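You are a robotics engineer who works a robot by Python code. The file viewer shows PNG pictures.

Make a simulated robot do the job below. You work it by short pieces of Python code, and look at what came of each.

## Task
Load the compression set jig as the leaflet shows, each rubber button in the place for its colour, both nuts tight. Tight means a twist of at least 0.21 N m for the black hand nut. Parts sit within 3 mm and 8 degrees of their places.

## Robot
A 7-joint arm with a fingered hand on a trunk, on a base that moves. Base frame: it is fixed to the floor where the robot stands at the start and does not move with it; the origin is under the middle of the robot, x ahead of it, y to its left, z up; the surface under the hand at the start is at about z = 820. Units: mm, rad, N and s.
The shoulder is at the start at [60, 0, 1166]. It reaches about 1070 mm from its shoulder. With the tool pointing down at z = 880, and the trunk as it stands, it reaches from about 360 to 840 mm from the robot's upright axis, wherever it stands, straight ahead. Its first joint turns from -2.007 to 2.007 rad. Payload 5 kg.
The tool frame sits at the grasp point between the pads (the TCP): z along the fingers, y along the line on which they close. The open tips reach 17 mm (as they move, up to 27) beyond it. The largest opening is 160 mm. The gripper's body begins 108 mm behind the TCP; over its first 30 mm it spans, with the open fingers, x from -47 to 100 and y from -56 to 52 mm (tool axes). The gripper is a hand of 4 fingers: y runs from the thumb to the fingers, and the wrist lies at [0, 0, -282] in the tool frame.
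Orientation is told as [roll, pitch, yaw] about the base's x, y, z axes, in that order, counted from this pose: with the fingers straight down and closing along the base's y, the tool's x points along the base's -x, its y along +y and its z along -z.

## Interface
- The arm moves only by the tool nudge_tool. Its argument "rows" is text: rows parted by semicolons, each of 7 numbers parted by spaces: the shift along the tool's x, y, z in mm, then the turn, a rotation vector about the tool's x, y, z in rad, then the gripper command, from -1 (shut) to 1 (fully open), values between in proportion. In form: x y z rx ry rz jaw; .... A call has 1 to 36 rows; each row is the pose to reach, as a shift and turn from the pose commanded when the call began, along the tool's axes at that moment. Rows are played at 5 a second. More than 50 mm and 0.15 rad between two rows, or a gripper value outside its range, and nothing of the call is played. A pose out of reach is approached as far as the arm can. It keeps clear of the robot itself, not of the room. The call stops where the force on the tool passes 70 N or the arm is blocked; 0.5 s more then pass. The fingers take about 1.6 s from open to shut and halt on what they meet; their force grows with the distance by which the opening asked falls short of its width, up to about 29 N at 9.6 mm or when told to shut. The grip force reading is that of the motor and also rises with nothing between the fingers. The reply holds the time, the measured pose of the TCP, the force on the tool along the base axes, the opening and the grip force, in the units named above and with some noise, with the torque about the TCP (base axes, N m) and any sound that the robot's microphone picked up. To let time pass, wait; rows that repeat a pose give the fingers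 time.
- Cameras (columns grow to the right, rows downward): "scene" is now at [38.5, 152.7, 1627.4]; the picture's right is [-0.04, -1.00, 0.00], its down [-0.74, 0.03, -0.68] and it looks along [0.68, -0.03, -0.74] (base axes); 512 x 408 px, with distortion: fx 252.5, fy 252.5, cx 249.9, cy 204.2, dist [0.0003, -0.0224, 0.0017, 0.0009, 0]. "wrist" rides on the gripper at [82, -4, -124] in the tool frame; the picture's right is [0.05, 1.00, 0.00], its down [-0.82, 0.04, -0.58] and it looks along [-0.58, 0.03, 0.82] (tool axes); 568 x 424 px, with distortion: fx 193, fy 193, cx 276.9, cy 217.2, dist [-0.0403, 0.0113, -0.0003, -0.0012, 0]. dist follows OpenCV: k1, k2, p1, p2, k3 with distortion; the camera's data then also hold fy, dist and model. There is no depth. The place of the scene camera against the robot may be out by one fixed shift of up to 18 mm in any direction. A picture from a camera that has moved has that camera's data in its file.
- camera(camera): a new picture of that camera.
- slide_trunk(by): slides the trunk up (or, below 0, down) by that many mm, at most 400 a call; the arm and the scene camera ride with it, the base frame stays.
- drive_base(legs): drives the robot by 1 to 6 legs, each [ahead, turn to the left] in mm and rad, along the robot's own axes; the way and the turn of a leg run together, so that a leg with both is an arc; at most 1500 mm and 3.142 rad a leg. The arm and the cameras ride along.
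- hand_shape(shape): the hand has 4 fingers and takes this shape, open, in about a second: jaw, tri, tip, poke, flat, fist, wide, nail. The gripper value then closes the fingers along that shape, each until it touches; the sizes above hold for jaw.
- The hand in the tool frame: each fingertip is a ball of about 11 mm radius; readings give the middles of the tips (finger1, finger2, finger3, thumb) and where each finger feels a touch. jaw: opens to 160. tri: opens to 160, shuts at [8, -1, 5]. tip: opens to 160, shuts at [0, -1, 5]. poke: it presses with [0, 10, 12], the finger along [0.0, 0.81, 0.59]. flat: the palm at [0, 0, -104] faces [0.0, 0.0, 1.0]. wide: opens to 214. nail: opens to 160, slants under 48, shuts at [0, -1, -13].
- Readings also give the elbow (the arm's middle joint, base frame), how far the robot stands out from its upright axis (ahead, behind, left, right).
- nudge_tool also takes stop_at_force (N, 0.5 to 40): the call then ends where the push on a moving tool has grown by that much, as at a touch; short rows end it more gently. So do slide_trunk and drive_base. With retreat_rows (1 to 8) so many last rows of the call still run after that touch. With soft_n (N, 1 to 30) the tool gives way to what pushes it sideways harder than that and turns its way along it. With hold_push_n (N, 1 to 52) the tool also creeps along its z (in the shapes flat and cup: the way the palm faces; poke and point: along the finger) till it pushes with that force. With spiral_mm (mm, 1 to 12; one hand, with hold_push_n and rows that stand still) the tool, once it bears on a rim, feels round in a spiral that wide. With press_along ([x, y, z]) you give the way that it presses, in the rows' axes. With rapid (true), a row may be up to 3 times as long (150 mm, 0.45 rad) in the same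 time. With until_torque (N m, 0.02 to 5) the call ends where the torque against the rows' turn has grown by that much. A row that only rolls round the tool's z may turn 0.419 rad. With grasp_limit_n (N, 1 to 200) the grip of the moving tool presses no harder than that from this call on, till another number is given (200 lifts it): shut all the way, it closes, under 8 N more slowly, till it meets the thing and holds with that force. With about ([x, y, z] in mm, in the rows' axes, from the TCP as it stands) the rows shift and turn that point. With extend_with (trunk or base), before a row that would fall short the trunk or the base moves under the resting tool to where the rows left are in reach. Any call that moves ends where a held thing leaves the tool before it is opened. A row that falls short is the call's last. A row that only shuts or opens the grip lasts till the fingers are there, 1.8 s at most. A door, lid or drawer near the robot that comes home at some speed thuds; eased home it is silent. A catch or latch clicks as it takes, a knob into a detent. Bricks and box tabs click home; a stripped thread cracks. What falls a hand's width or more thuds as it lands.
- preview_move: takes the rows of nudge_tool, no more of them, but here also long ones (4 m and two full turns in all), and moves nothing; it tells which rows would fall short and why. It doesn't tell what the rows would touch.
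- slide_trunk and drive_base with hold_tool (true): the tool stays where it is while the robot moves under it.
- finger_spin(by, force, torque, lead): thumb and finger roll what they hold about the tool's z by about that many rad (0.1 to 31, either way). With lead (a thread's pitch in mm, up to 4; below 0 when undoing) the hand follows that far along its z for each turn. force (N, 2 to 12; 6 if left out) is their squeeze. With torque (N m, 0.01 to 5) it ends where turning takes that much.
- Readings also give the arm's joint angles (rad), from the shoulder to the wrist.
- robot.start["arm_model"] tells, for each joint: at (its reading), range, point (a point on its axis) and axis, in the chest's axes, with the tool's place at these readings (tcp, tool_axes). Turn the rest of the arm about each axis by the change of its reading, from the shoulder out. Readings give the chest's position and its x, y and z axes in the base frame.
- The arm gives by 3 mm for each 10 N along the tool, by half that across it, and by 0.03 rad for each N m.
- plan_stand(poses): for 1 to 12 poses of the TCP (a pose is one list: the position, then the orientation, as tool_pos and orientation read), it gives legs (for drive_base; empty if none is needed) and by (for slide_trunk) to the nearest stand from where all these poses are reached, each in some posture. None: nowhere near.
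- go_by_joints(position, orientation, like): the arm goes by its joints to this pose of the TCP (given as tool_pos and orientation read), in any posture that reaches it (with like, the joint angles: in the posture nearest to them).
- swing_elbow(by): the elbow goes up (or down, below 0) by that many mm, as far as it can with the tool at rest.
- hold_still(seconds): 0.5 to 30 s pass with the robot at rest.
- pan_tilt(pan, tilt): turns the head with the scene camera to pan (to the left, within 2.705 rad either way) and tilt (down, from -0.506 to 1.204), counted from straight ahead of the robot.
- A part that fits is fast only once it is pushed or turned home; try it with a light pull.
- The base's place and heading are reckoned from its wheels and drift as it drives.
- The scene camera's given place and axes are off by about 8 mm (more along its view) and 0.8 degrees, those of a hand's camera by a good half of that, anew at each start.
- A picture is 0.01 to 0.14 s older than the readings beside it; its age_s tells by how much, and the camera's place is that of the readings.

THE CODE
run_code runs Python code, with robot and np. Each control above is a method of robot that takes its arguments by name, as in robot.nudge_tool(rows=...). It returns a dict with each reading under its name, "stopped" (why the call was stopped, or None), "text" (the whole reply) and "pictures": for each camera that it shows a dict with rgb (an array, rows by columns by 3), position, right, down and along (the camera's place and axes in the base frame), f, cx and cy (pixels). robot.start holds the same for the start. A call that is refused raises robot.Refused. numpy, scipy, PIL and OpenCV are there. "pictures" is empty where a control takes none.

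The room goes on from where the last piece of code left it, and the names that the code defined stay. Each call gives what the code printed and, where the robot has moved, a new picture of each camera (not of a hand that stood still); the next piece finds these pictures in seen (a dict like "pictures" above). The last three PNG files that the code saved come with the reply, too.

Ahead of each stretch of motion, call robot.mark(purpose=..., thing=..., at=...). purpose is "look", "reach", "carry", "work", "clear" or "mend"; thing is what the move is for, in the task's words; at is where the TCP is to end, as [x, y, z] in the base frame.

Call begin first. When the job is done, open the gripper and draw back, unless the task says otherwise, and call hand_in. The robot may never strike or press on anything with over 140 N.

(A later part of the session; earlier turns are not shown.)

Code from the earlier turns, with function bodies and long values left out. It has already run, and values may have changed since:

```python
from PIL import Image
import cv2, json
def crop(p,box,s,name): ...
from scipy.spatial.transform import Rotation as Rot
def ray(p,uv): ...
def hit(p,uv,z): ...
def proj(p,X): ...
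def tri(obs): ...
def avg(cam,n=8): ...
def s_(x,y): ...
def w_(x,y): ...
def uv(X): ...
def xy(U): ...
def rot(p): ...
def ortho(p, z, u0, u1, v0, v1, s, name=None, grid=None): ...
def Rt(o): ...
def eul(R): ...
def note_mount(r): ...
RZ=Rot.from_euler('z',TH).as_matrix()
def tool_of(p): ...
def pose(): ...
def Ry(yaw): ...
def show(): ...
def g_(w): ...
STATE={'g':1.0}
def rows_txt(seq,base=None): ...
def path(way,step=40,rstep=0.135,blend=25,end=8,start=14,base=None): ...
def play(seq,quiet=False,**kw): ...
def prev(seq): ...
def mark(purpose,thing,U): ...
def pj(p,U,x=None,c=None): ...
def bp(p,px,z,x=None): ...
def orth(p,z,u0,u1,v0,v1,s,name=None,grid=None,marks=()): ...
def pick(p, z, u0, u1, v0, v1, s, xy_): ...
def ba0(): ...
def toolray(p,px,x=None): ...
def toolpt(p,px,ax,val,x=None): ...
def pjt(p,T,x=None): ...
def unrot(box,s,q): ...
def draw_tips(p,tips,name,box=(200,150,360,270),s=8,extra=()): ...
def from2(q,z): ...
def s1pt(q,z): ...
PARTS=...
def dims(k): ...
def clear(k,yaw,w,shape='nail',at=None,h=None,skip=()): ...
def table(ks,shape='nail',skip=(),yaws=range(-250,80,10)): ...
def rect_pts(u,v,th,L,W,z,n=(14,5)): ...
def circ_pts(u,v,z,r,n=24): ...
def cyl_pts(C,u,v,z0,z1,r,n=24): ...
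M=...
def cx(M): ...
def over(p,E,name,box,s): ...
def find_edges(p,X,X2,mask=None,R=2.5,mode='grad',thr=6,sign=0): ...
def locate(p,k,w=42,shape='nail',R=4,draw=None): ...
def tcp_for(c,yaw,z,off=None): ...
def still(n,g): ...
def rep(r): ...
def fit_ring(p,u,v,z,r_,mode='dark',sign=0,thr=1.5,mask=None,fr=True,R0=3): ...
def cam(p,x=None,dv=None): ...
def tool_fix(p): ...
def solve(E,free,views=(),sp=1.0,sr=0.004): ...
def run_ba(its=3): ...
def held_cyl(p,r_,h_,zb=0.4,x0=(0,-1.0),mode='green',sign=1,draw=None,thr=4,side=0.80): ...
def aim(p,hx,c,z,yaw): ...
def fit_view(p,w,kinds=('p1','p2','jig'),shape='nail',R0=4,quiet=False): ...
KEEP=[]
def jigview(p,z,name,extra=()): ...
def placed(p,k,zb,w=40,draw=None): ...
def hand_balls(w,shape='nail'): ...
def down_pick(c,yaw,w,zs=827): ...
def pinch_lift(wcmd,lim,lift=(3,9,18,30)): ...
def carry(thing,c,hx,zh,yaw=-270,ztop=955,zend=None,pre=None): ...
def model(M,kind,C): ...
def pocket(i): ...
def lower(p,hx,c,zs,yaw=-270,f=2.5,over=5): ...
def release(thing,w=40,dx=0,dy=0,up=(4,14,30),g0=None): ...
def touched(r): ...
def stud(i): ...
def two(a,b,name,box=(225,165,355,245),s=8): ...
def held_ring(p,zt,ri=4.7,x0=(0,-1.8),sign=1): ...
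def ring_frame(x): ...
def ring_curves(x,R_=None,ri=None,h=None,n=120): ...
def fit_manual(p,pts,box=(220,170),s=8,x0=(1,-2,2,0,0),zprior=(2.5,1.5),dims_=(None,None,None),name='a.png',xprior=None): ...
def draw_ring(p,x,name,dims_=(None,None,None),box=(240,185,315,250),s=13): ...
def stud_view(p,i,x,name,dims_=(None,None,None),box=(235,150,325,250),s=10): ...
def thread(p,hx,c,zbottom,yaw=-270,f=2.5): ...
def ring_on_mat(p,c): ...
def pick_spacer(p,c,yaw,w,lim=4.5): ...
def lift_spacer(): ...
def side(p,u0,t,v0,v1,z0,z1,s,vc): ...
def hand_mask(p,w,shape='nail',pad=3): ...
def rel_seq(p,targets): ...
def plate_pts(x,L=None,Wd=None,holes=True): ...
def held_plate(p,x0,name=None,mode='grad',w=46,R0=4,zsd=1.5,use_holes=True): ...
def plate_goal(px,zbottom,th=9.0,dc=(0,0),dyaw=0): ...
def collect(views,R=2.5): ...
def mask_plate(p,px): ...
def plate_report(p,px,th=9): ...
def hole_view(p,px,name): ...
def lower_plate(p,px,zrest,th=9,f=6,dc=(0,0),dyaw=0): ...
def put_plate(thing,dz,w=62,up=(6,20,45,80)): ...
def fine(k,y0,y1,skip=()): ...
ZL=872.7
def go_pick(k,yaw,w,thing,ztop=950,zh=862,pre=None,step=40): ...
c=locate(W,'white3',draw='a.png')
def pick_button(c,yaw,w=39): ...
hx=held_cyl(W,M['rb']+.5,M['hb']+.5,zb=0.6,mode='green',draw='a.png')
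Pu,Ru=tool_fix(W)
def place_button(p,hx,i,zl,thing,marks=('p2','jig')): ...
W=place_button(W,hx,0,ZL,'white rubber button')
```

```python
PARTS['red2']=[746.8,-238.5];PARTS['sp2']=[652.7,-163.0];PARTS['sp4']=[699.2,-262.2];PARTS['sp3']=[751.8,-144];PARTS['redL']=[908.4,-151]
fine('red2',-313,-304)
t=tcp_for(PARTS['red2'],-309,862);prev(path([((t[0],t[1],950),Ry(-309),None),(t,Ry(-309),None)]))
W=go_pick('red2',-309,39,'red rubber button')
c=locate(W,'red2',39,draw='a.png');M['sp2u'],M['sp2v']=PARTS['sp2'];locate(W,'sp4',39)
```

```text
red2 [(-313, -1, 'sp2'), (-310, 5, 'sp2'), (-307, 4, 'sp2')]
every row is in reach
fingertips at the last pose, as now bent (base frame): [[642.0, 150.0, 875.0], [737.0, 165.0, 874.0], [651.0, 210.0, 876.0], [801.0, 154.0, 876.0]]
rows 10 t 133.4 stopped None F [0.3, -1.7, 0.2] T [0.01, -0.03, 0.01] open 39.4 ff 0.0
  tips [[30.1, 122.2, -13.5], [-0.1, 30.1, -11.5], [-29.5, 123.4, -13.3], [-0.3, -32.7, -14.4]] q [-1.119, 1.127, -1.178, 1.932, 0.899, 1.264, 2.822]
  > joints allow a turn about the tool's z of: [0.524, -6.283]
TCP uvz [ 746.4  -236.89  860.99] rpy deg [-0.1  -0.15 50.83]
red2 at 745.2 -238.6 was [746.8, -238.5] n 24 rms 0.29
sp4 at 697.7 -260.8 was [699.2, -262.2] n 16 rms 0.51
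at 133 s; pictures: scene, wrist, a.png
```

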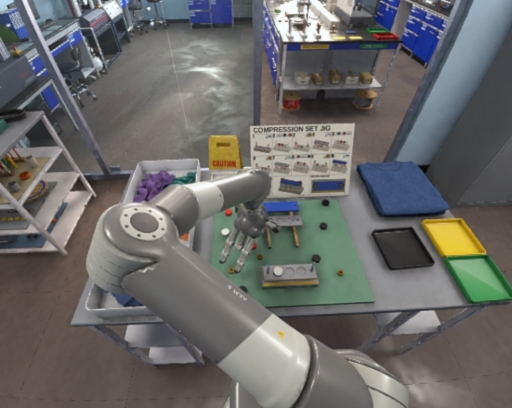

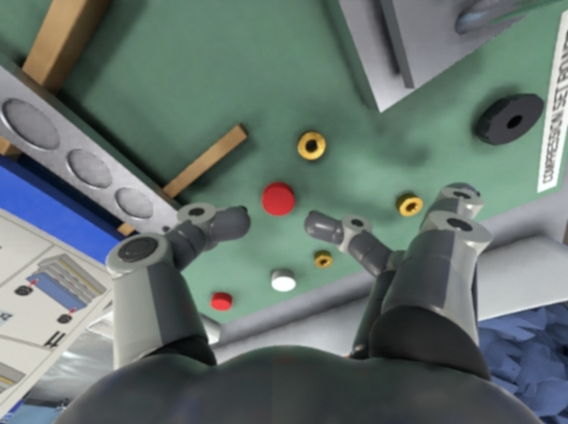

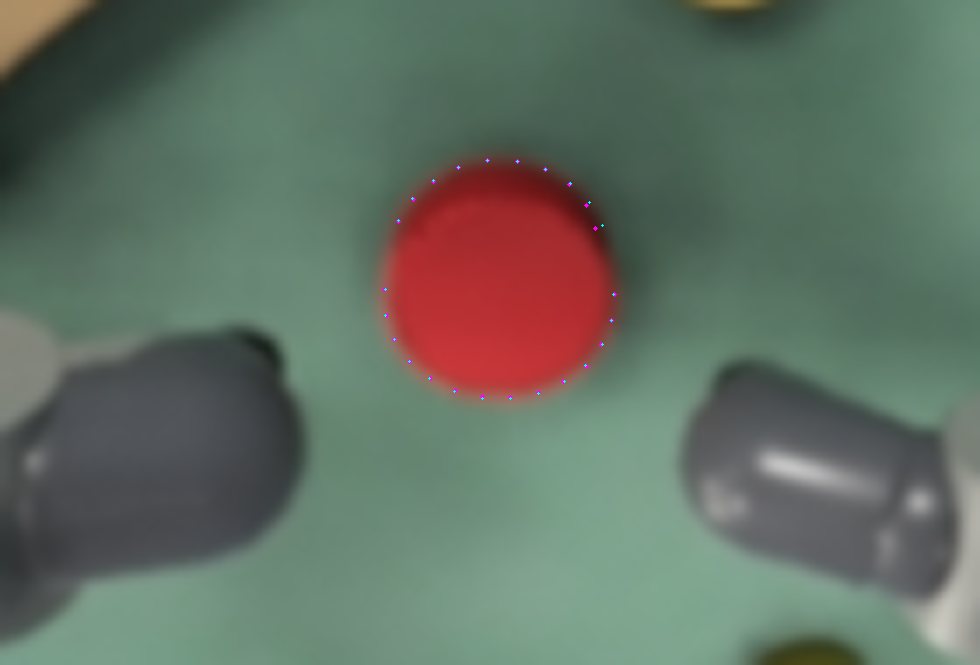

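```python
s2=bp(W,(411,206),M['zm']+9);d=(RZ.T@Ry(-309)).T@np.r_[s2[:2]-c,0];print('sp2',s2,'in tool',d)
yaw=-309+(np.degrees(d[0]/d[1]) if abs(d[0])>1.5 else 0);print(yaw)
d=(RZ.T@Ry(yaw)).T@np.r_[s2[:2]-c,0];print(d);assert abs(d[0])<3
W=pick_button(c,yaw)
hx=held_cyl(W,M['rb'],M['hb'],zb=0.6,mode='green',draw='a.png')
PARTS.pop('red2')
W=carry('red rubber button',pocket(1),hx,ZL+16)
fit_view(W,28,('p2','jig'),R0=5)
print([fit_ring(W,*pocket(i),ZL-.5,15.2) for i in (2,)],pocket(2))
Pu,Ru=tool_fix(W);print('button',Pu+Ru@hx,'pocket',pocket(1))
jigview(W,ZL,'b.png')
```

```text
sp2 [ 651.27 -163.96  840.2 ] in tool [  1.13 119.94   0.  ]
-309
[  1.13 119.94   0.  ]
rows 7 t 135.5 stopped stopped in row 7: the force on the tool changed by as much as was asked; the commanded pose now lies on the row's line, as far along as the tool got F [0.1, -0.4, 1.8] T [0.0, 0.0, 0.03] open 39.3 ff 0.0
  tips [[30.1, 122.2, -13.5], [-0.1, 30.1, -11.5], [-29.5, 123.4, -13.3], [-0.3, -32.7, -14.4]] q [-1.093, 1.173, -1.131, 1.922, 0.96, 1.234, 2.806]
  > touch: [-, [-2.0, 23.6, -1.1], -, [0.4, -32.3, -0.2]]
  > joints allow a turn about the tool's z of: [0.349, -6.283]
  > stopped in row 7: the force on the tool changed by as much as was asked; the commanded pose now lies on the row's line, as far along as the tool got
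TCP uvz [ 744.78 -238.91  832.63] rpy deg [ 0.36  0.05 50.94]
t 137.0 stopped None F [0.4, -0.7, 0.3] T [0.03, 0.0, 0.02] open 20.4 ff 5.1
  tips [[30.5, 115.3, -6.0], [-0.7, 18.9, -12.5], [-30.8, 117.5, -8.4], [-0.2, -26.4, -13.5]]
  > touch: [-, [-1.7, 11.3, -3.4], -, [1.1, -16.6, -0.5]]
TCP uvz [ 744.65 -238.35  862.51] rpy deg [ 0.36  0.14 50.98]
held at tool [ 3.39 -3.15  0.6 ] n 15 rms 0.79 mean 0.52
rows 11 t 139.7 stopped None F [-0.1, 0.4, 0.1] T [-0.01, 0.02, 0.01] open 20.0 ff 5.5
  tips [[29.9, 110.5, -3.8], [-0.7, 18.9, -12.5], [-30.4, 101.2, 2.1], [0.2, -24.8, -13.5]] q [-1.075, 0.756, -1.168, 2.382, 0.878, 0.897, 1.958]
  > touch: [-, [-2.1, 11.7, -4.8], -, [1.1, -16.5, -1.0]]
  > joints allow a turn about the tool's z of: [1.745, -6.283]
TCP uvz [ 613.42 -347.3   887.23] rpy deg [ 0.04  0.39 90.13]
view [1.06 0.45 0.37] [0.01 0.03 0.24] [('p2', 19, 0.12), ('jig', 16, 0.18)]
[(array([ 616.91, -386.18,   15.19]), 34, 0.46)] [ 616.84 -386.08]
button [ 617.65 -350.23  887.02] pocket [ 617.15 -349.18]
at 140 s; pictures: scene, wrist, a.png, b.png
```

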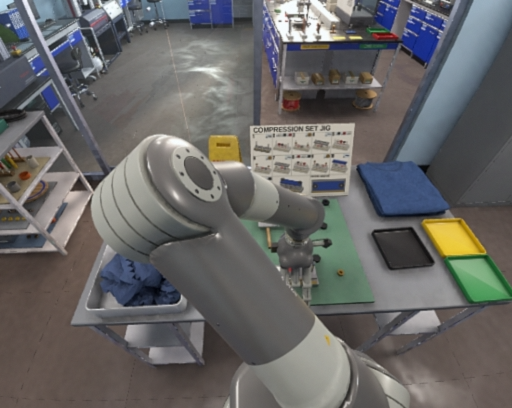

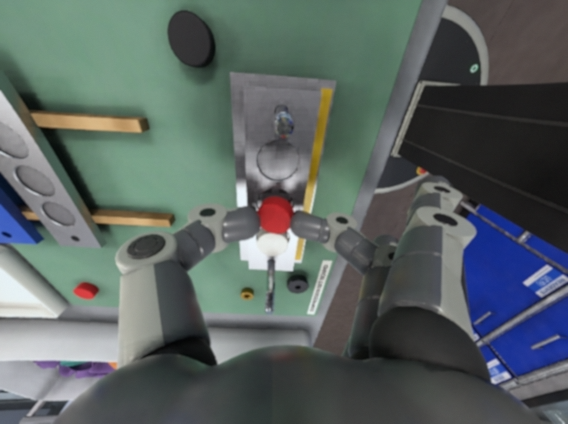

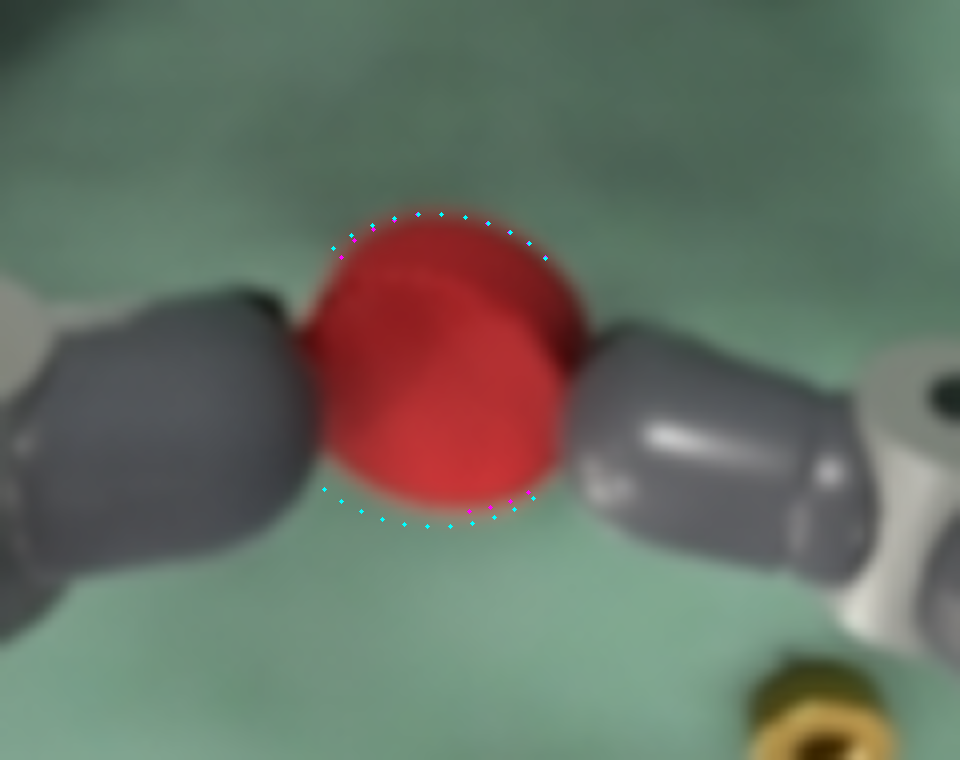

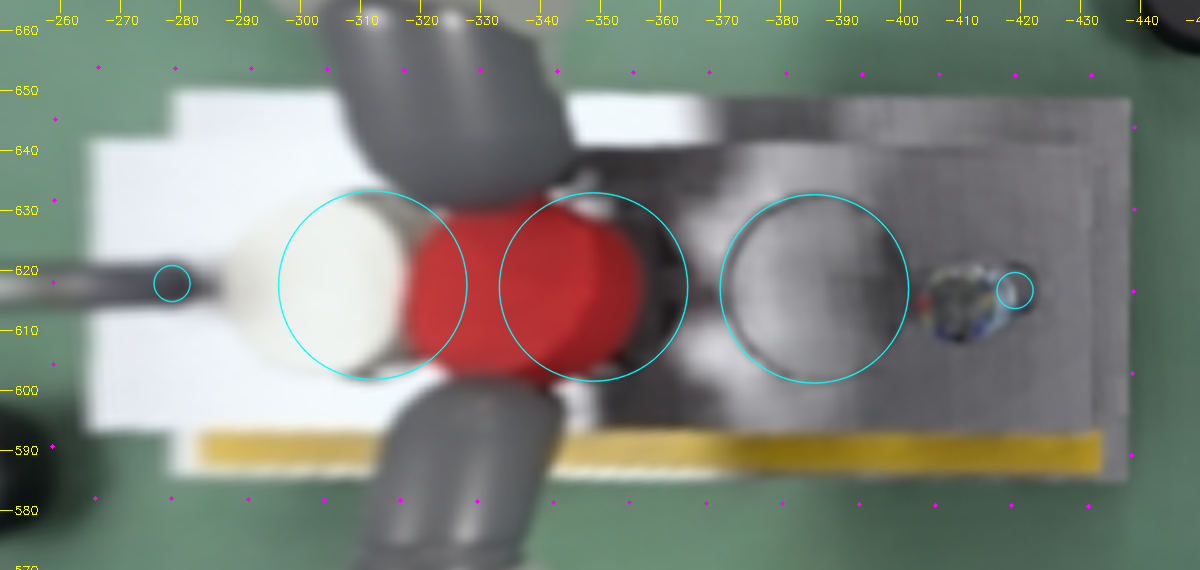

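```python
Wr=W
im=cv2.resize(W['rgb'][170:265,220:340],None,fx=8,fy=8,interpolation=cv2.INTER_CUBIC)
im2=np.clip((im[...,0].astype(float)-80)*2.2,0,255).astype(np.uint8)
Image.fromarray(im).save('a.png');Image.fromarray(im2).save('b.png')
```

```text
at 140 s; pictures: a.png, b.png
```

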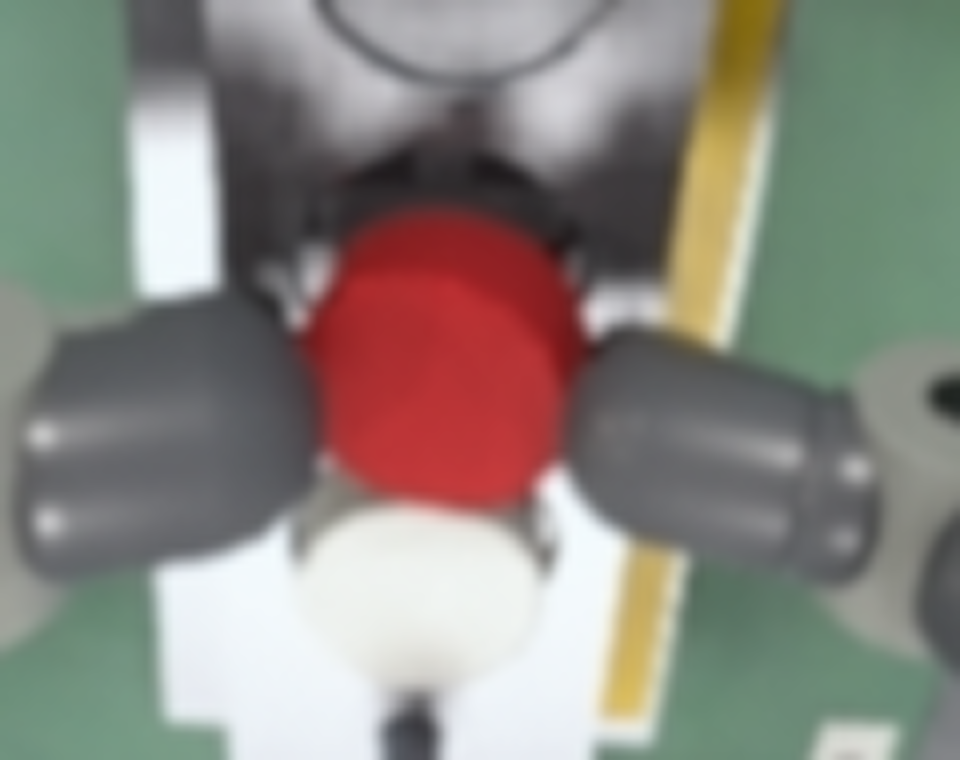

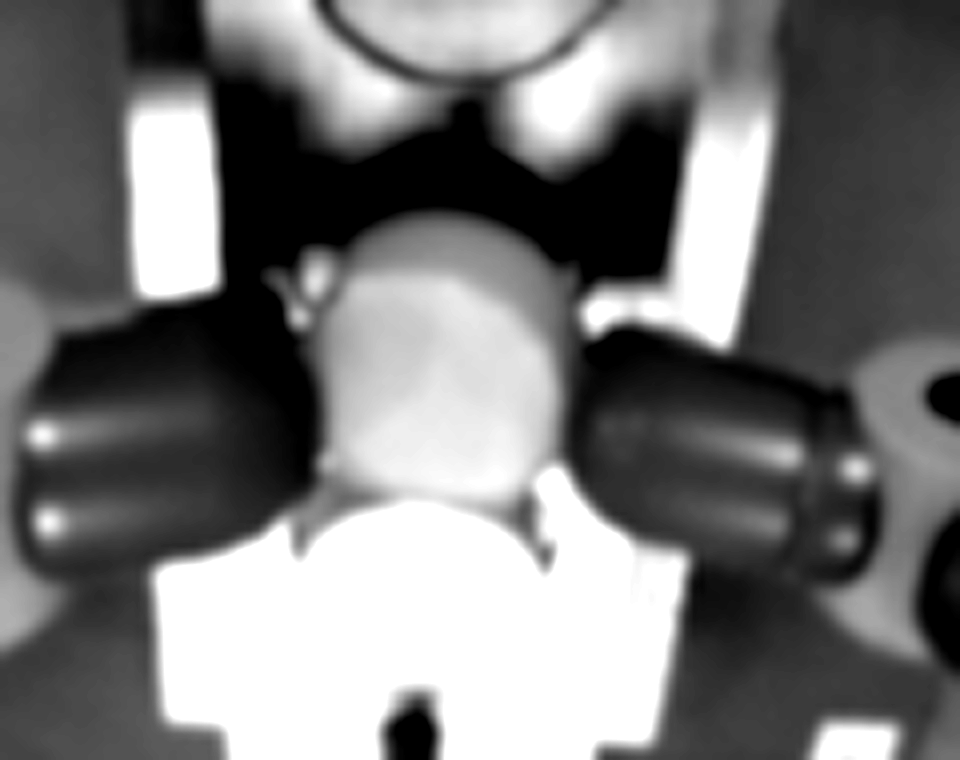

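```python
x=fit_manual(W,{'to':[(370,270),(420,268),(470,282),(520,320),(550,365),(520,497),(470,508),(400,498),(350,475)],'bo':[(440,208),(390,218),(350,245),(500,220),(550,260),(580,320)]},x0=(0,-1,7,-.2,0),zprior=(7,.7),dims_=(14.1,1,11.4),name='a.png')
cv_=ring_curves(x,14.1,1,11.4)
print('lowest',cv_['bo'][cv_['bo'][:,2].argmax()],'top -y',cv_['to'][cv_['to'][:,1].argmin()],'bottom y range',cv_['bo'][:,1].min(),cv_['bo'][:,1].max())
Pu,Ru=tool_fix(W);print('bottom centre',Pu+Ru@x[:3],pocket(1))
```

```text
bottom centre [ 0.15 -1.03  7.2 ] tilt deg [-16.66   0.47] rms 0.30 sd [0.43 0.24 0.57 1.29 0.87]
lowest [ -0.57 -14.52  11.25] top -y [  0.07 -17.81   0.33] bottom y range -14.542906128377574 12.472918455545777
bottom centre [ 615.5  -347.04  880.39] [ 617.15 -349.18]
at 140 s; pictures: a.png
```

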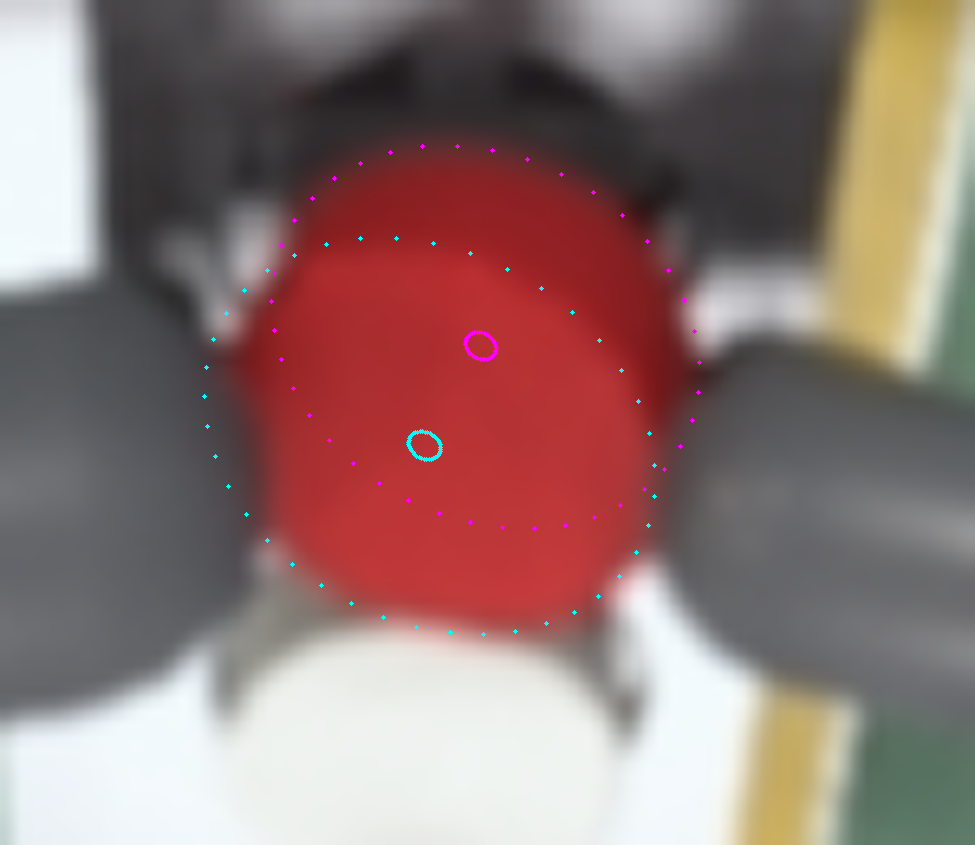

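```python
c=pocket(1);tg=[]
b0=Pu+Ru@x[:3]
for f,z in((.4,880.4),(.8,880),(1,878.5),(1,876),(1,874),(1,872.3),(1,870.5),(1,869)):
    R=Ry(-270)@Rot.from_rotvec([np.radians(11)*f,0,0]).as_matrix()
    b=np.r_[b0[:2]+(c-b0[:2])*f,z];tg.append((b-RZ.T@R@x[:3],R,-1))
mark('carry','red rubber button',tg[-3][0])
r=play(rel_seq(W,tg),stop_at_force=2.5)
W=avg('wrist');KEEP.append(W)
fit_view(W,28,('p2','jig'),R0=5)
Pu,Ru=tool_fix(W);print('bottom centre',Pu+Ru@x[:3],c)
draw_ring(W,x,'a.png',(14.1,1,11.4),box=(230,170,325,250),s=11);jigview(W,ZL,'b.png')
```

```text
rows 8 t 141.9 stopped stopped in row 8: the force on the tool changed by as much as was asked; the commanded pose now lies on the row's line, as far along as the tool got F [-0.3, -0.5, -0.3] T [-0.02, -0.01, -0.01] open 20.0 ff 4.9
  tips [[29.9, 110.5, -3.8], [-0.7, 18.9, -12.5], [-30.4, 101.2, 2.1], [0.2, -24.8, -13.5]] q [-1.075, 0.663, -1.115, 2.532, 1.326, 0.654, 1.674]
  > touch: [-, [-1.5, 10.5, -5.7], -, [-0.3, -16.5, -2.0]]
  > joints allow a turn about the tool's z of: [1.396, -6.283]
  > stopped in row 8: the force on the tool changed by as much as was asked; the commanded pose now lies on the row's line, as far along as the tool got
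TCP uvz [ 614.63 -349.17  878.77] rpy deg [-11.02  -0.11  89.76]
view [0.45 0.21 0.18] [-0.25  0.12 -0.11] [('p2', 29, 0.17), ('jig', 17, 0.3)]
bottom centre [ 617.46 -349.13  872.08] [ 617.15 -349.18]
at 142 s; pictures: scene, wrist, a.png, b.png
```

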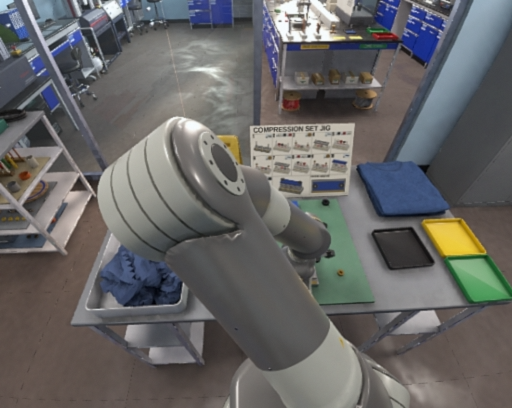

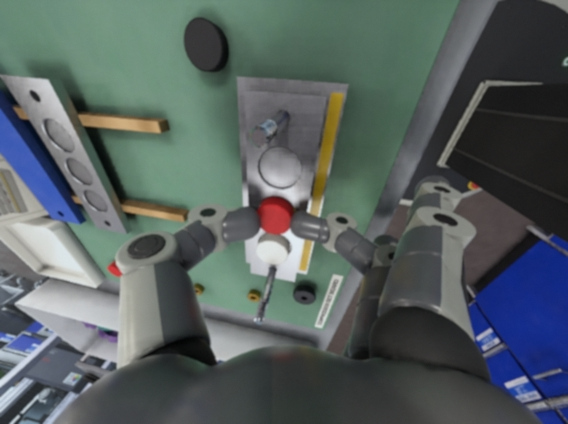

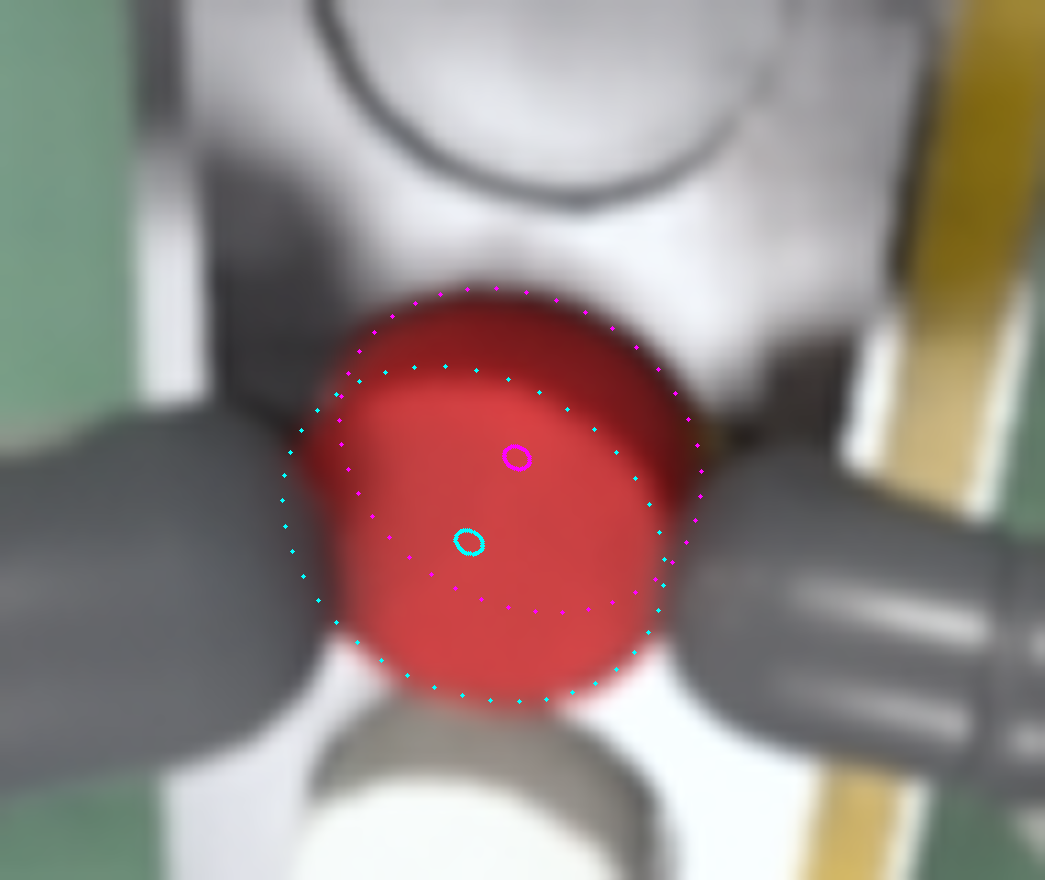

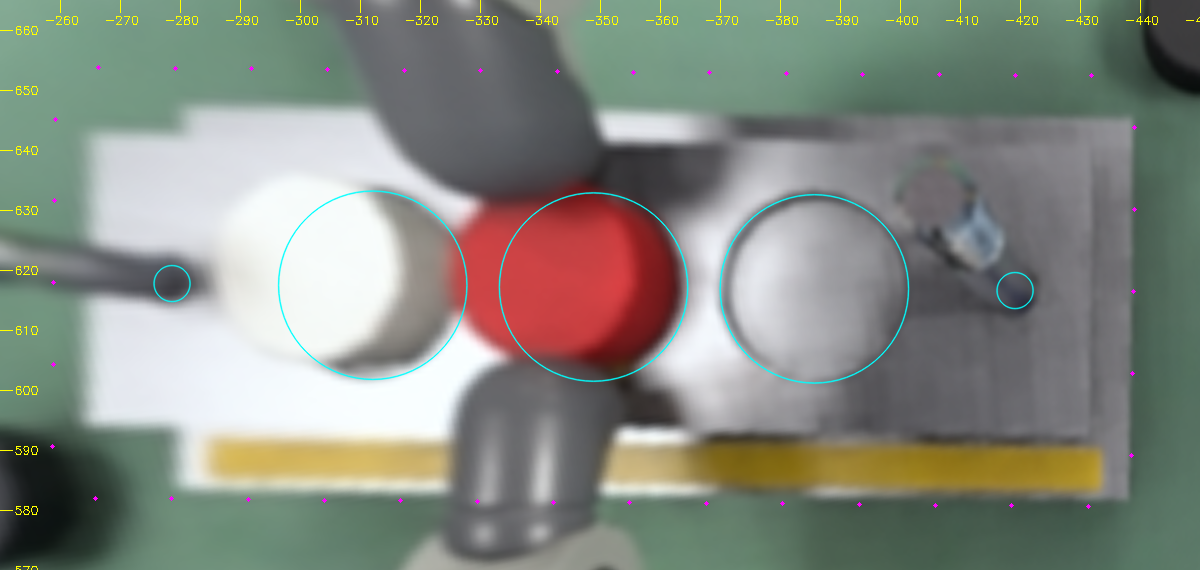

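```python
mark('clear','red rubber button',(615,-349,910));g=g_(38)
tg=[(Pu+[0,0,dz],Ry(-270)@Rot.from_rotvec([np.radians(11)*f,0,0]).as_matrix(),g) for dz,f in((4,1),(12,.75),(22,.35),(30,0))]
P0,Rb=tool_of(W)
r=play([(P0,Rb,g)]+rel_seq(W,tg))
W=avg('wrist');KEEP.append(W)
fit_view(W,40,('p2','jig'),R0=5)
crop(rot(W),(210,130,370,310),6,'a.png')
orth(W,ZL+M['hb']-1.5,585,650,-410,-290,9,'b.png',10,[(*pocket(i),14.1) for i in range(3)]);
```

```text
rows 5 t 144.2 stopped None F [0.0, -0.6, 0.8] T [0.01, 0.0, 0.0] open 38.4 ff 0.0
  tips [[30.7, 125.4, -15.0], [0.3, 29.2, -11.4], [-29.8, 123.1, -12.7], [0.3, -32.1, -14.1]] q [-1.105, 0.702, -1.223, 2.384, 0.799, 0.918, 1.991]
  > joints allow a turn about the tool's z of: [1.745, -6.283]
TCP uvz [ 613.95 -348.67  908.78] rpy deg [-0.24 -0.29 90.02]
view [1.53 0.55 0.88] [-0.05 -0.02  0.03] [('p2', 27, 0.14), ('jig', 18, 0.34)]
at 144 s; pictures: scene, wrist, a.png, b.png
```

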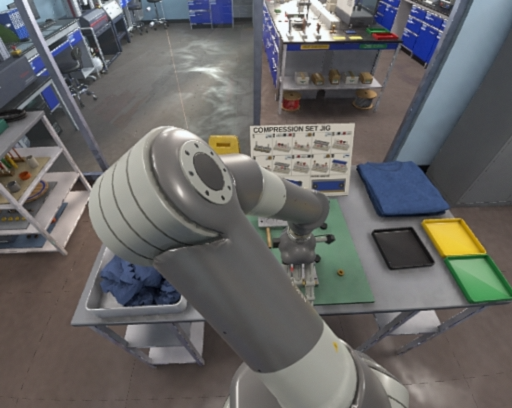

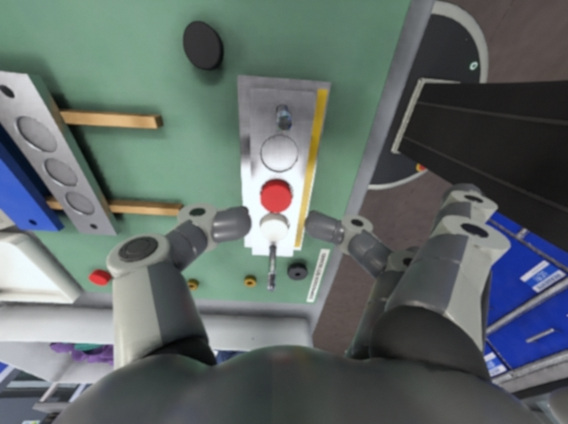

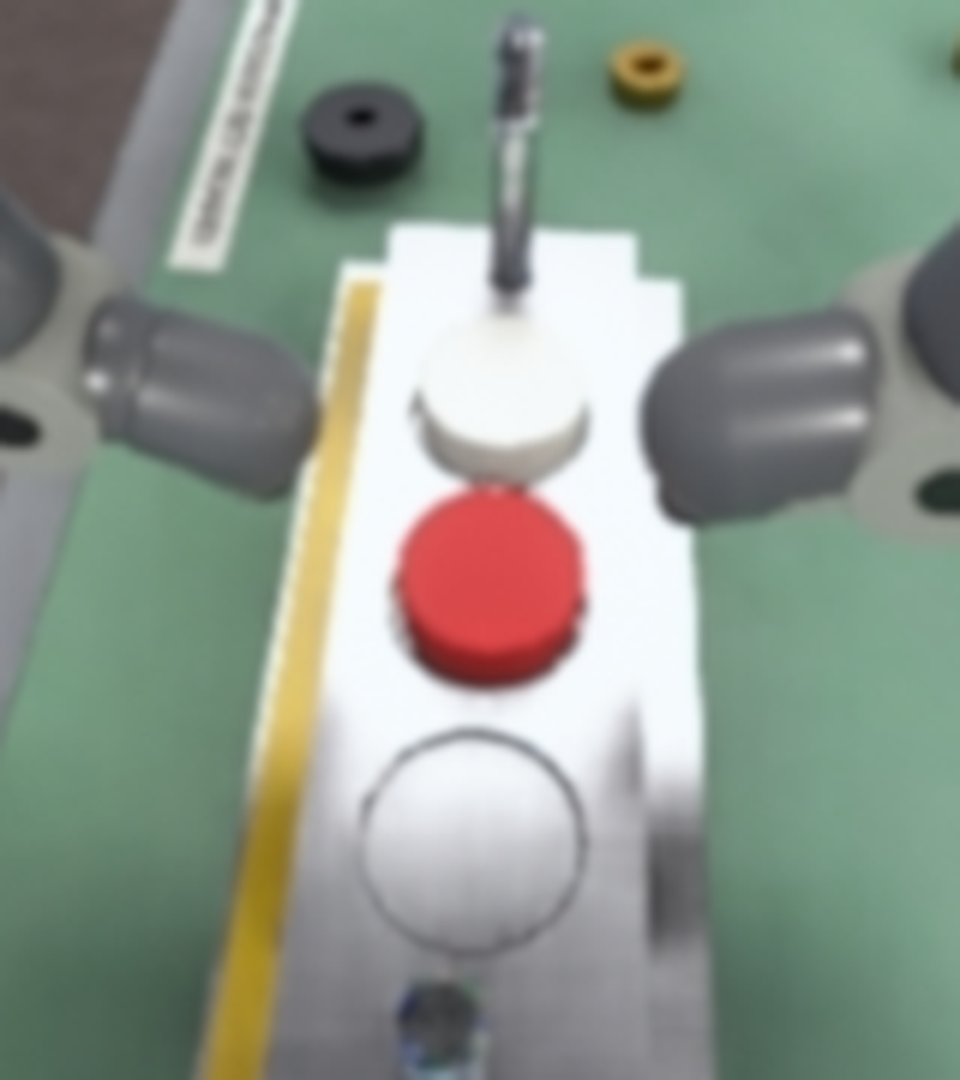

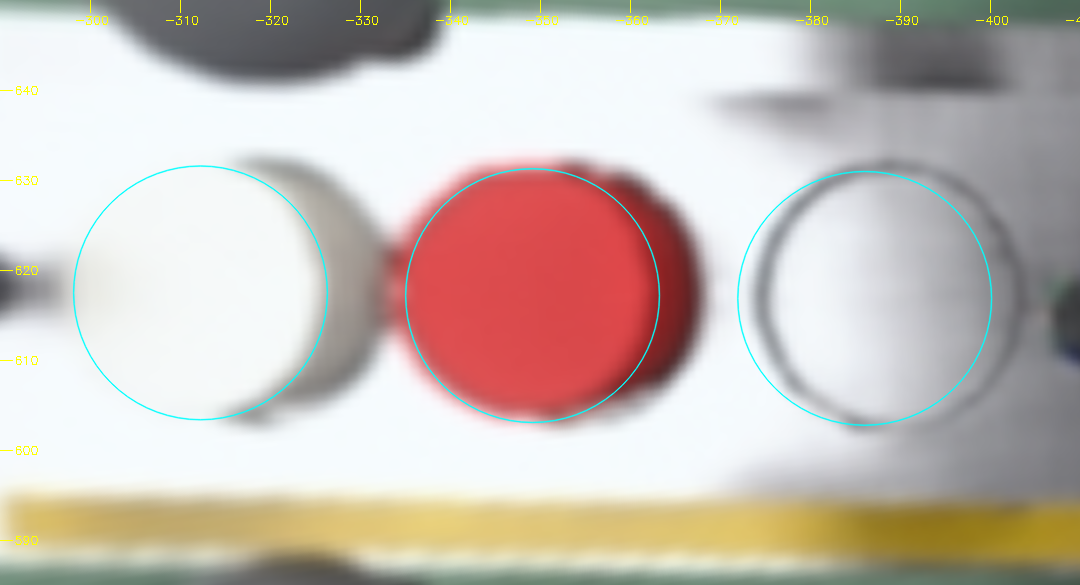

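```python
print(STATE['r']['elbow'])
W=go_pick('blk2',-294,39,'black rubber button')
c=locate(W,'blk2',39,draw='a.png');M['blk1u'],M['blk1v']=PARTS['blk1'];print(clear('blk2',-294,39,at=c))
```

```text
[421.1, 75.5, 1454.6]
rows 12 t 146.9 stopped None F [-0.4, 0.3, -0.2] T [0.03, -0.02, 0.0] open 38.4 ff 0.1
  tips [[30.7, 125.4, -15.0], [0.3, 29.2, -11.4], [-29.8, 123.1, -12.7], [0.3, -32.1, -14.1]] q [-0.435, 1.129, -1.058, 1.644, 0.752, 1.267, 2.222]
  > joints allow a turn about the tool's z of: [1.222, -6.283]
TCP uvz [ 816.28 -516.06  862.47] rpy deg [ 0.17  0.08 66.22]
blk2 at 816.9 -516.6 was [817.7, -516.5] n 24 rms 0.37
(np.float64(13.485914814309226), 'blk1')
at 147 s; pictures: scene, wrist, a.png
```

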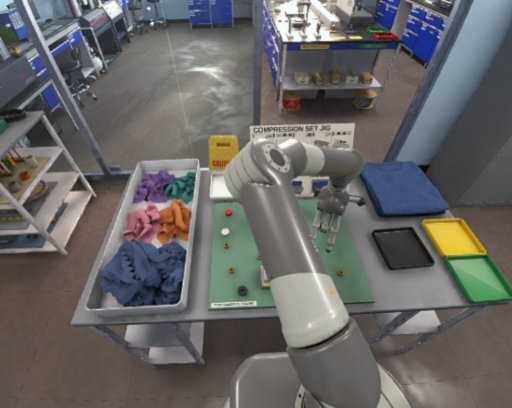

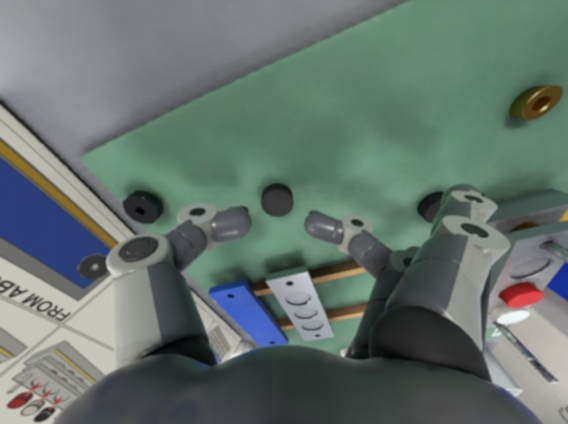

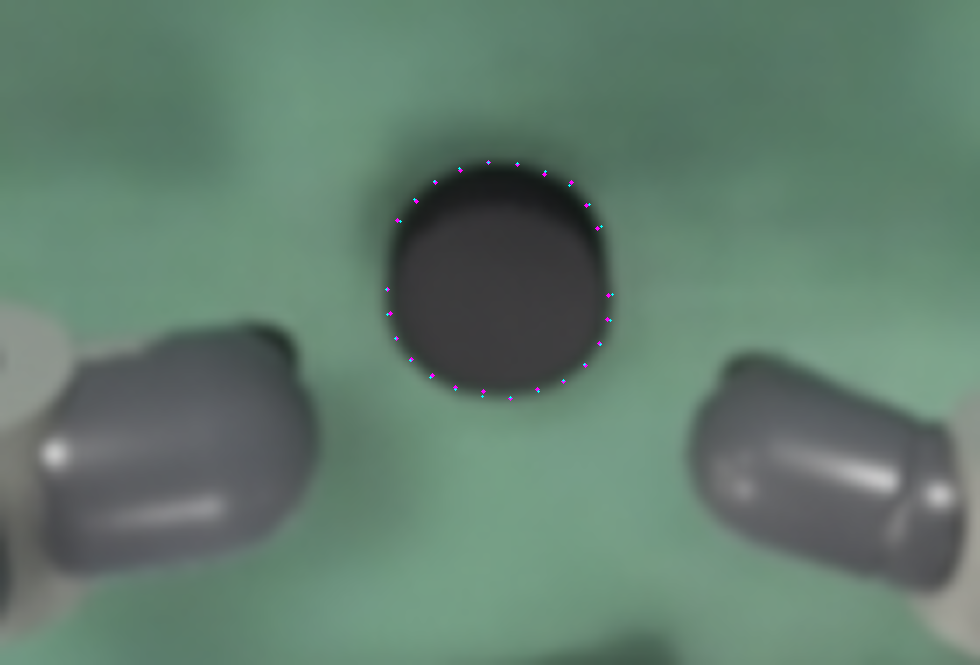

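```python
def pick_button(c,yaw,w=39):
    r=down_pick(c,yaw,w)
    assert r['stopped'] and uv(pose()[0])[2]<834.5,'no touch at the mat'
    r=rep(robot.nudge_tool(rows=still(2,-1),grasp_limit_n=5,hold_push_n=3));STATE['g']=-1
    assert 20<r['opening']<29,'grip'
    r=rep(robot.nudge_tool(rows='; '.join('0 0 %.1f 0 0 0 -1'%-d for d in(3,9,18,30))))
    q=avg('wrist');KEEP.append(q);return q,r
W,r=pick_button(c,-294)
hx=held_cyl(W,M['rb'],M['hb'],zb=0.6,mode='lum',sign=1,draw='a.png')
PARTS.pop('blk2')
if r['opening']>22:
    W=carry('black rubber button',pocket(2),hx,ZL+17)
    fit_view(W,28,('p2','jig'),R0=5)
    Pu,Ru=tool_fix(W);print('button',Pu+Ru@hx,'pocket',pocket(2))
    draw_ring(W,[*hx,0,0],'b.png',(14.1,1,11.4),box=(230,170,325,250),s=11)
```

```text
rows 7 t 149.1 stopped stopped in row 7: the force on the tool changed by as much as was asked; the commanded pose now lies on the row's line, as far along as the tool got F [-0.6, 0.0, 1.6] T [-0.01, 0.07, 0.01] open 39.0 ff 0.1
  tips [[30.7, 125.4, -15.0], [-0.5, 30.5, -11.4], [-29.8, 123.1, -12.7], [0.3, -32.1, -14.1]] q [-0.421, 1.173, -1.025, 1.644, 0.819, 1.218, 2.22]
  > touch: [-, [-0.5, 24.9, -0.8], -, -]
  > joints allow a turn about the tool's z of: [1.047, -6.283]
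  > stopped in row 7: the force on the tool changed by as much as was asked; the commanded pose now lies on the row's line, as far along as the tool got
TCP uvz [ 817.71 -514.28  831.36] rpy deg [-0.17 -0.07 65.97]
t 151.0 stopped None F [-2.9, -0.1, 6.3] T [-0.06, 0.66, 0.03] open 23.7 ff 4.6
  tips [[29.0, 114.7, -6.9], [0.1, 20.7, -12.0], [-30.0, 114.6, -6.4], [-0.4, -26.4, -14.3]]
  > mean force: [-2.93, 0.06, 5.24]
  > touch: [[29.6, 115.4, 1.0], [1.3, 14.1, -12.5], [-30.0, 115.0, 1.7], [-1.3, -16.3, -13.1]]
TCP uvz [ 815.3  -515.66  834.03] rpy deg [ 0.85  0.02 65.92]
t 152.2 stopped None F [0.2, 0.7, 0.1] T [-0.04, -0.02, 0.02] open 23.9 ff 5.0
  tips [[30.2, 105.9, -1.0], [0.1, 20.7, -12.0], [-30.5, 110.8, -3.2], [0.8, -26.3, -13.7]]
  > touch: [-, [1.1, 13.1, -11.5], -, [-1.1, -16.0, -12.3]]
TCP uvz [ 816.56 -516.81  860.15] rpy deg [-0.27 -0.07 65.87]
held at tool [ 0.23 -1.66  0.6 ] n 22 rms 0.11 mean 0.05
rows 12 t 155.1 stopped None F [0.1, -0.2, 0.2] T [0.02, 0.02, 0.04] open 23.9 ff 4.9
  tips [[30.6, 100.0, 0.9], [0.1, 20.7, -12.0], [-30.5, 110.8, -3.2], [-0.1, -27.3, -13.9]] q [-0.939, 0.719, -1.134, 2.375, 0.846, 0.866, 1.894]
  > touch: [-, [1.4, 13.1, -12.6], -, [-0.5, -15.9, -12.8]]
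  > joints allow a turn about the tool's z of: [1.92, -6.283]
TCP uvz [ 615.76 -385.46  889.14] rpy deg [ 0.15  0.1  89.88]
view [0.15 0.08 0.38] [-0.07  0.03  0.01] [('p2', 22, 0.17), ('jig', 16, 0.27)]
button [ 617.57 -385.61  888.91] pocket [ 616.84 -386.08]
at 155 s; pictures: scene, wrist, a.png, b.png
```

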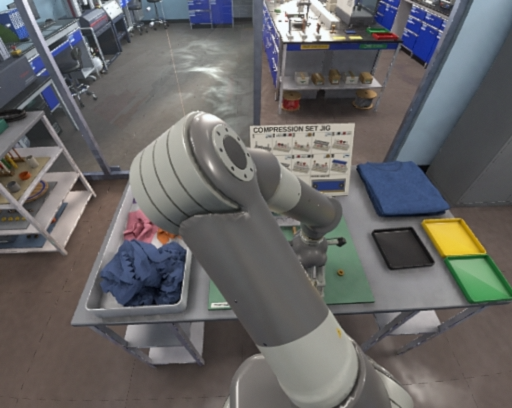

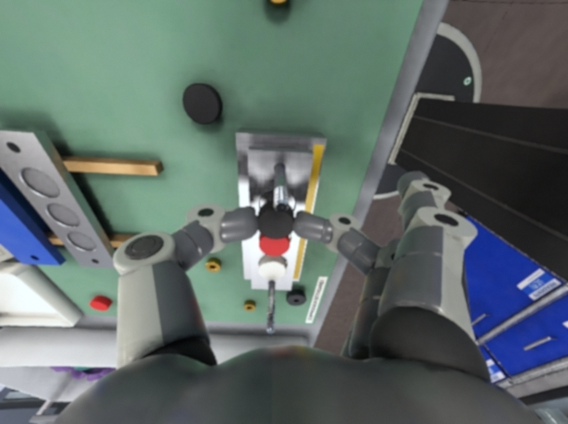

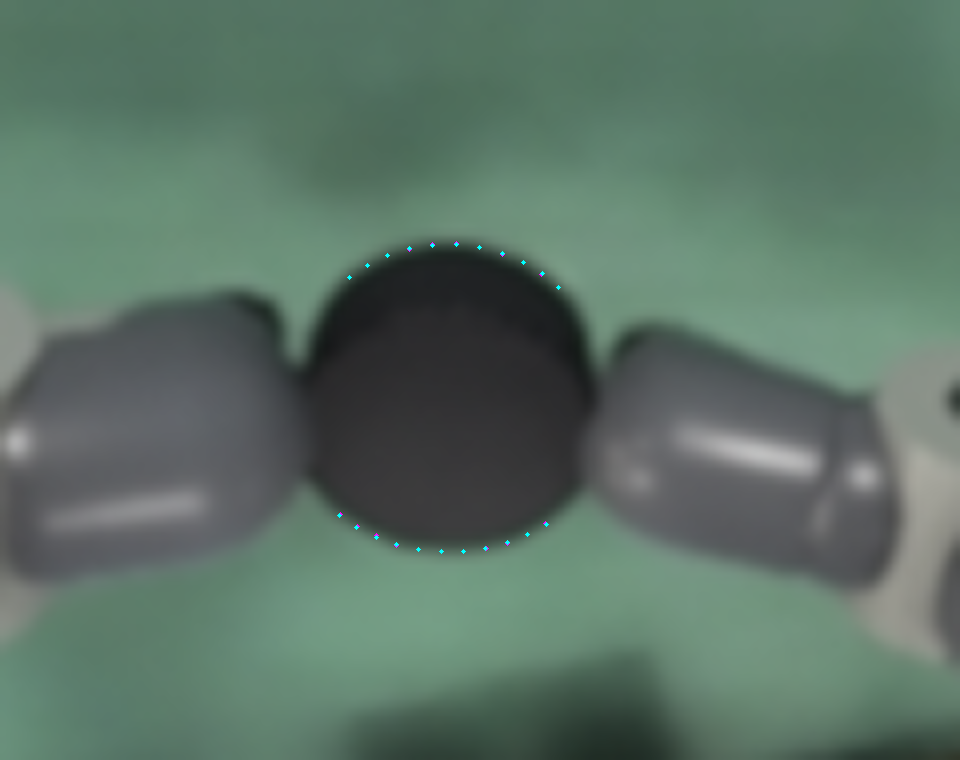

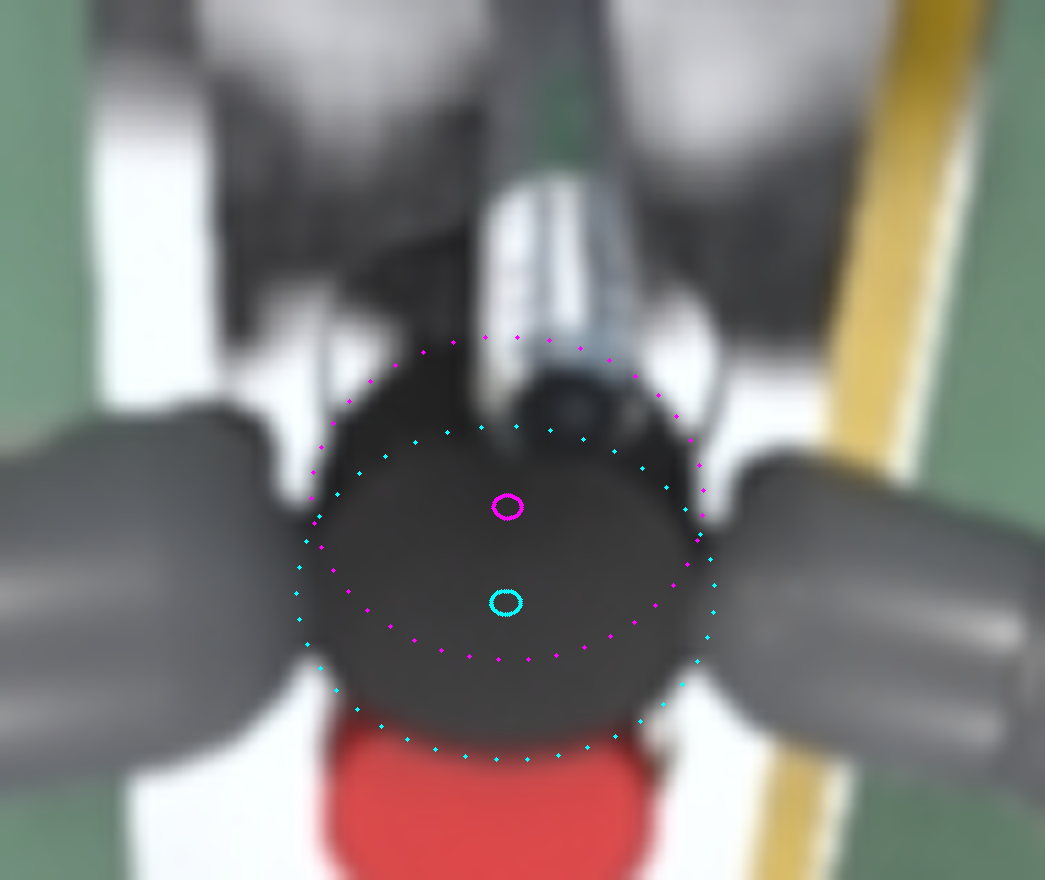

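```python
W=place_button(W,hx,2,ZL+.7,'black rubber button')
table(['sp2','sp3','sp4','sp5'],yaws=range(-340,-60,10))
```

```text
shift [ -0.72  -0.47 -16.12]
rows 6 t 156.7 stopped stopped in row 6: the force on the tool changed by as much as was asked; the commanded pose now lies on the row's line, as far along as the tool got F [0.8, 0.6, 0.4] T [0.0, -0.02, -0.01] open 24.8 ff 5.1
  tips [[30.6, 100.0, 0.9], [0.3, 21.0, -13.2], [-30.5, 110.8, -3.2], [-0.1, -27.3, -13.9]] q [-0.902, 0.742, -1.086, 2.377, 0.909, 0.838, 1.857]
  > touch: [-, [0.1, 13.1, -12.0], -, [0.1, -17.8, -11.2]]
  > joints allow a turn about the tool's z of: [1.745, -6.283]
  > stopped in row 6: the force on the tool changed by as much as was asked; the commanded pose now lies on the row's line, as far along as the tool got
TCP uvz [ 614.95 -386.01  873.57] rpy deg [-0.05  0.07 89.96]
view [0.69 0.07 1.27] [0.07 0.12 0.16] [('p2', 19, 0.15), ('jig', 17, 0.37)]
button [ 617.31 -386.17  874.24] pocket [ 616.84 -386.08] tool-frame error [-0.09  0.46  0.  ]
t 159.2 stopped None F [0.4, 0.0, 0.1] T [0.0, 0.03, 0.01] open 39.8 ff 0.0
  tips [[29.8, 123.7, -15.1], [-0.6, 31.1, -10.5], [-29.8, 124.6, -14.7], [0.0, -33.3, -13.5]]
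TCP uvz [ 615.95 -385.99  904.25] rpy deg [ 0.04 -0.05 89.99]
view [-0.47  0.81  1.03] [-0.2   0.11 -0.13] [('p2', 25, 0.15), ('jig', 17, 0.49)]
      -340 -330 -320 -310 -300 -290 -280 -270 -260 -250 -240 -230 -220 -210 -200 -190 -180 -170 -160 -150 -140 -130 -120 -110 -100  -90  -80  -70
sp2     -9   -5    3   14   23   19    8   -3   -6    1   -0  -13  -14  -15  -13  -14  -15  -15   -6   -1   -9   -6   12    4   -9   -9    6   -8
sp3    -14  -14  -12   -5    4   -3   -9   -9   -9   -8   -9    1   -8   -4    0   -8    1    3    5   17    1    8    4   -3   -7   -8   -7   -7
sp4     -2   -5   -9  -12   -3  -14  -17  -16  -19  -19  -19  -16  -16  -16  -16  -14   -2    5    2   -4   -7  -12  -12  -12  -10  -15  -19  -19
sp5    -16  -16  -12    4   18   30   30   30   30   24   17   12   10   12    7   -3   -5    2   -7   -4    4   16   30   24   14    9   13    3
at 159 s; pictures: scene, wrist, a.png, b.png
```

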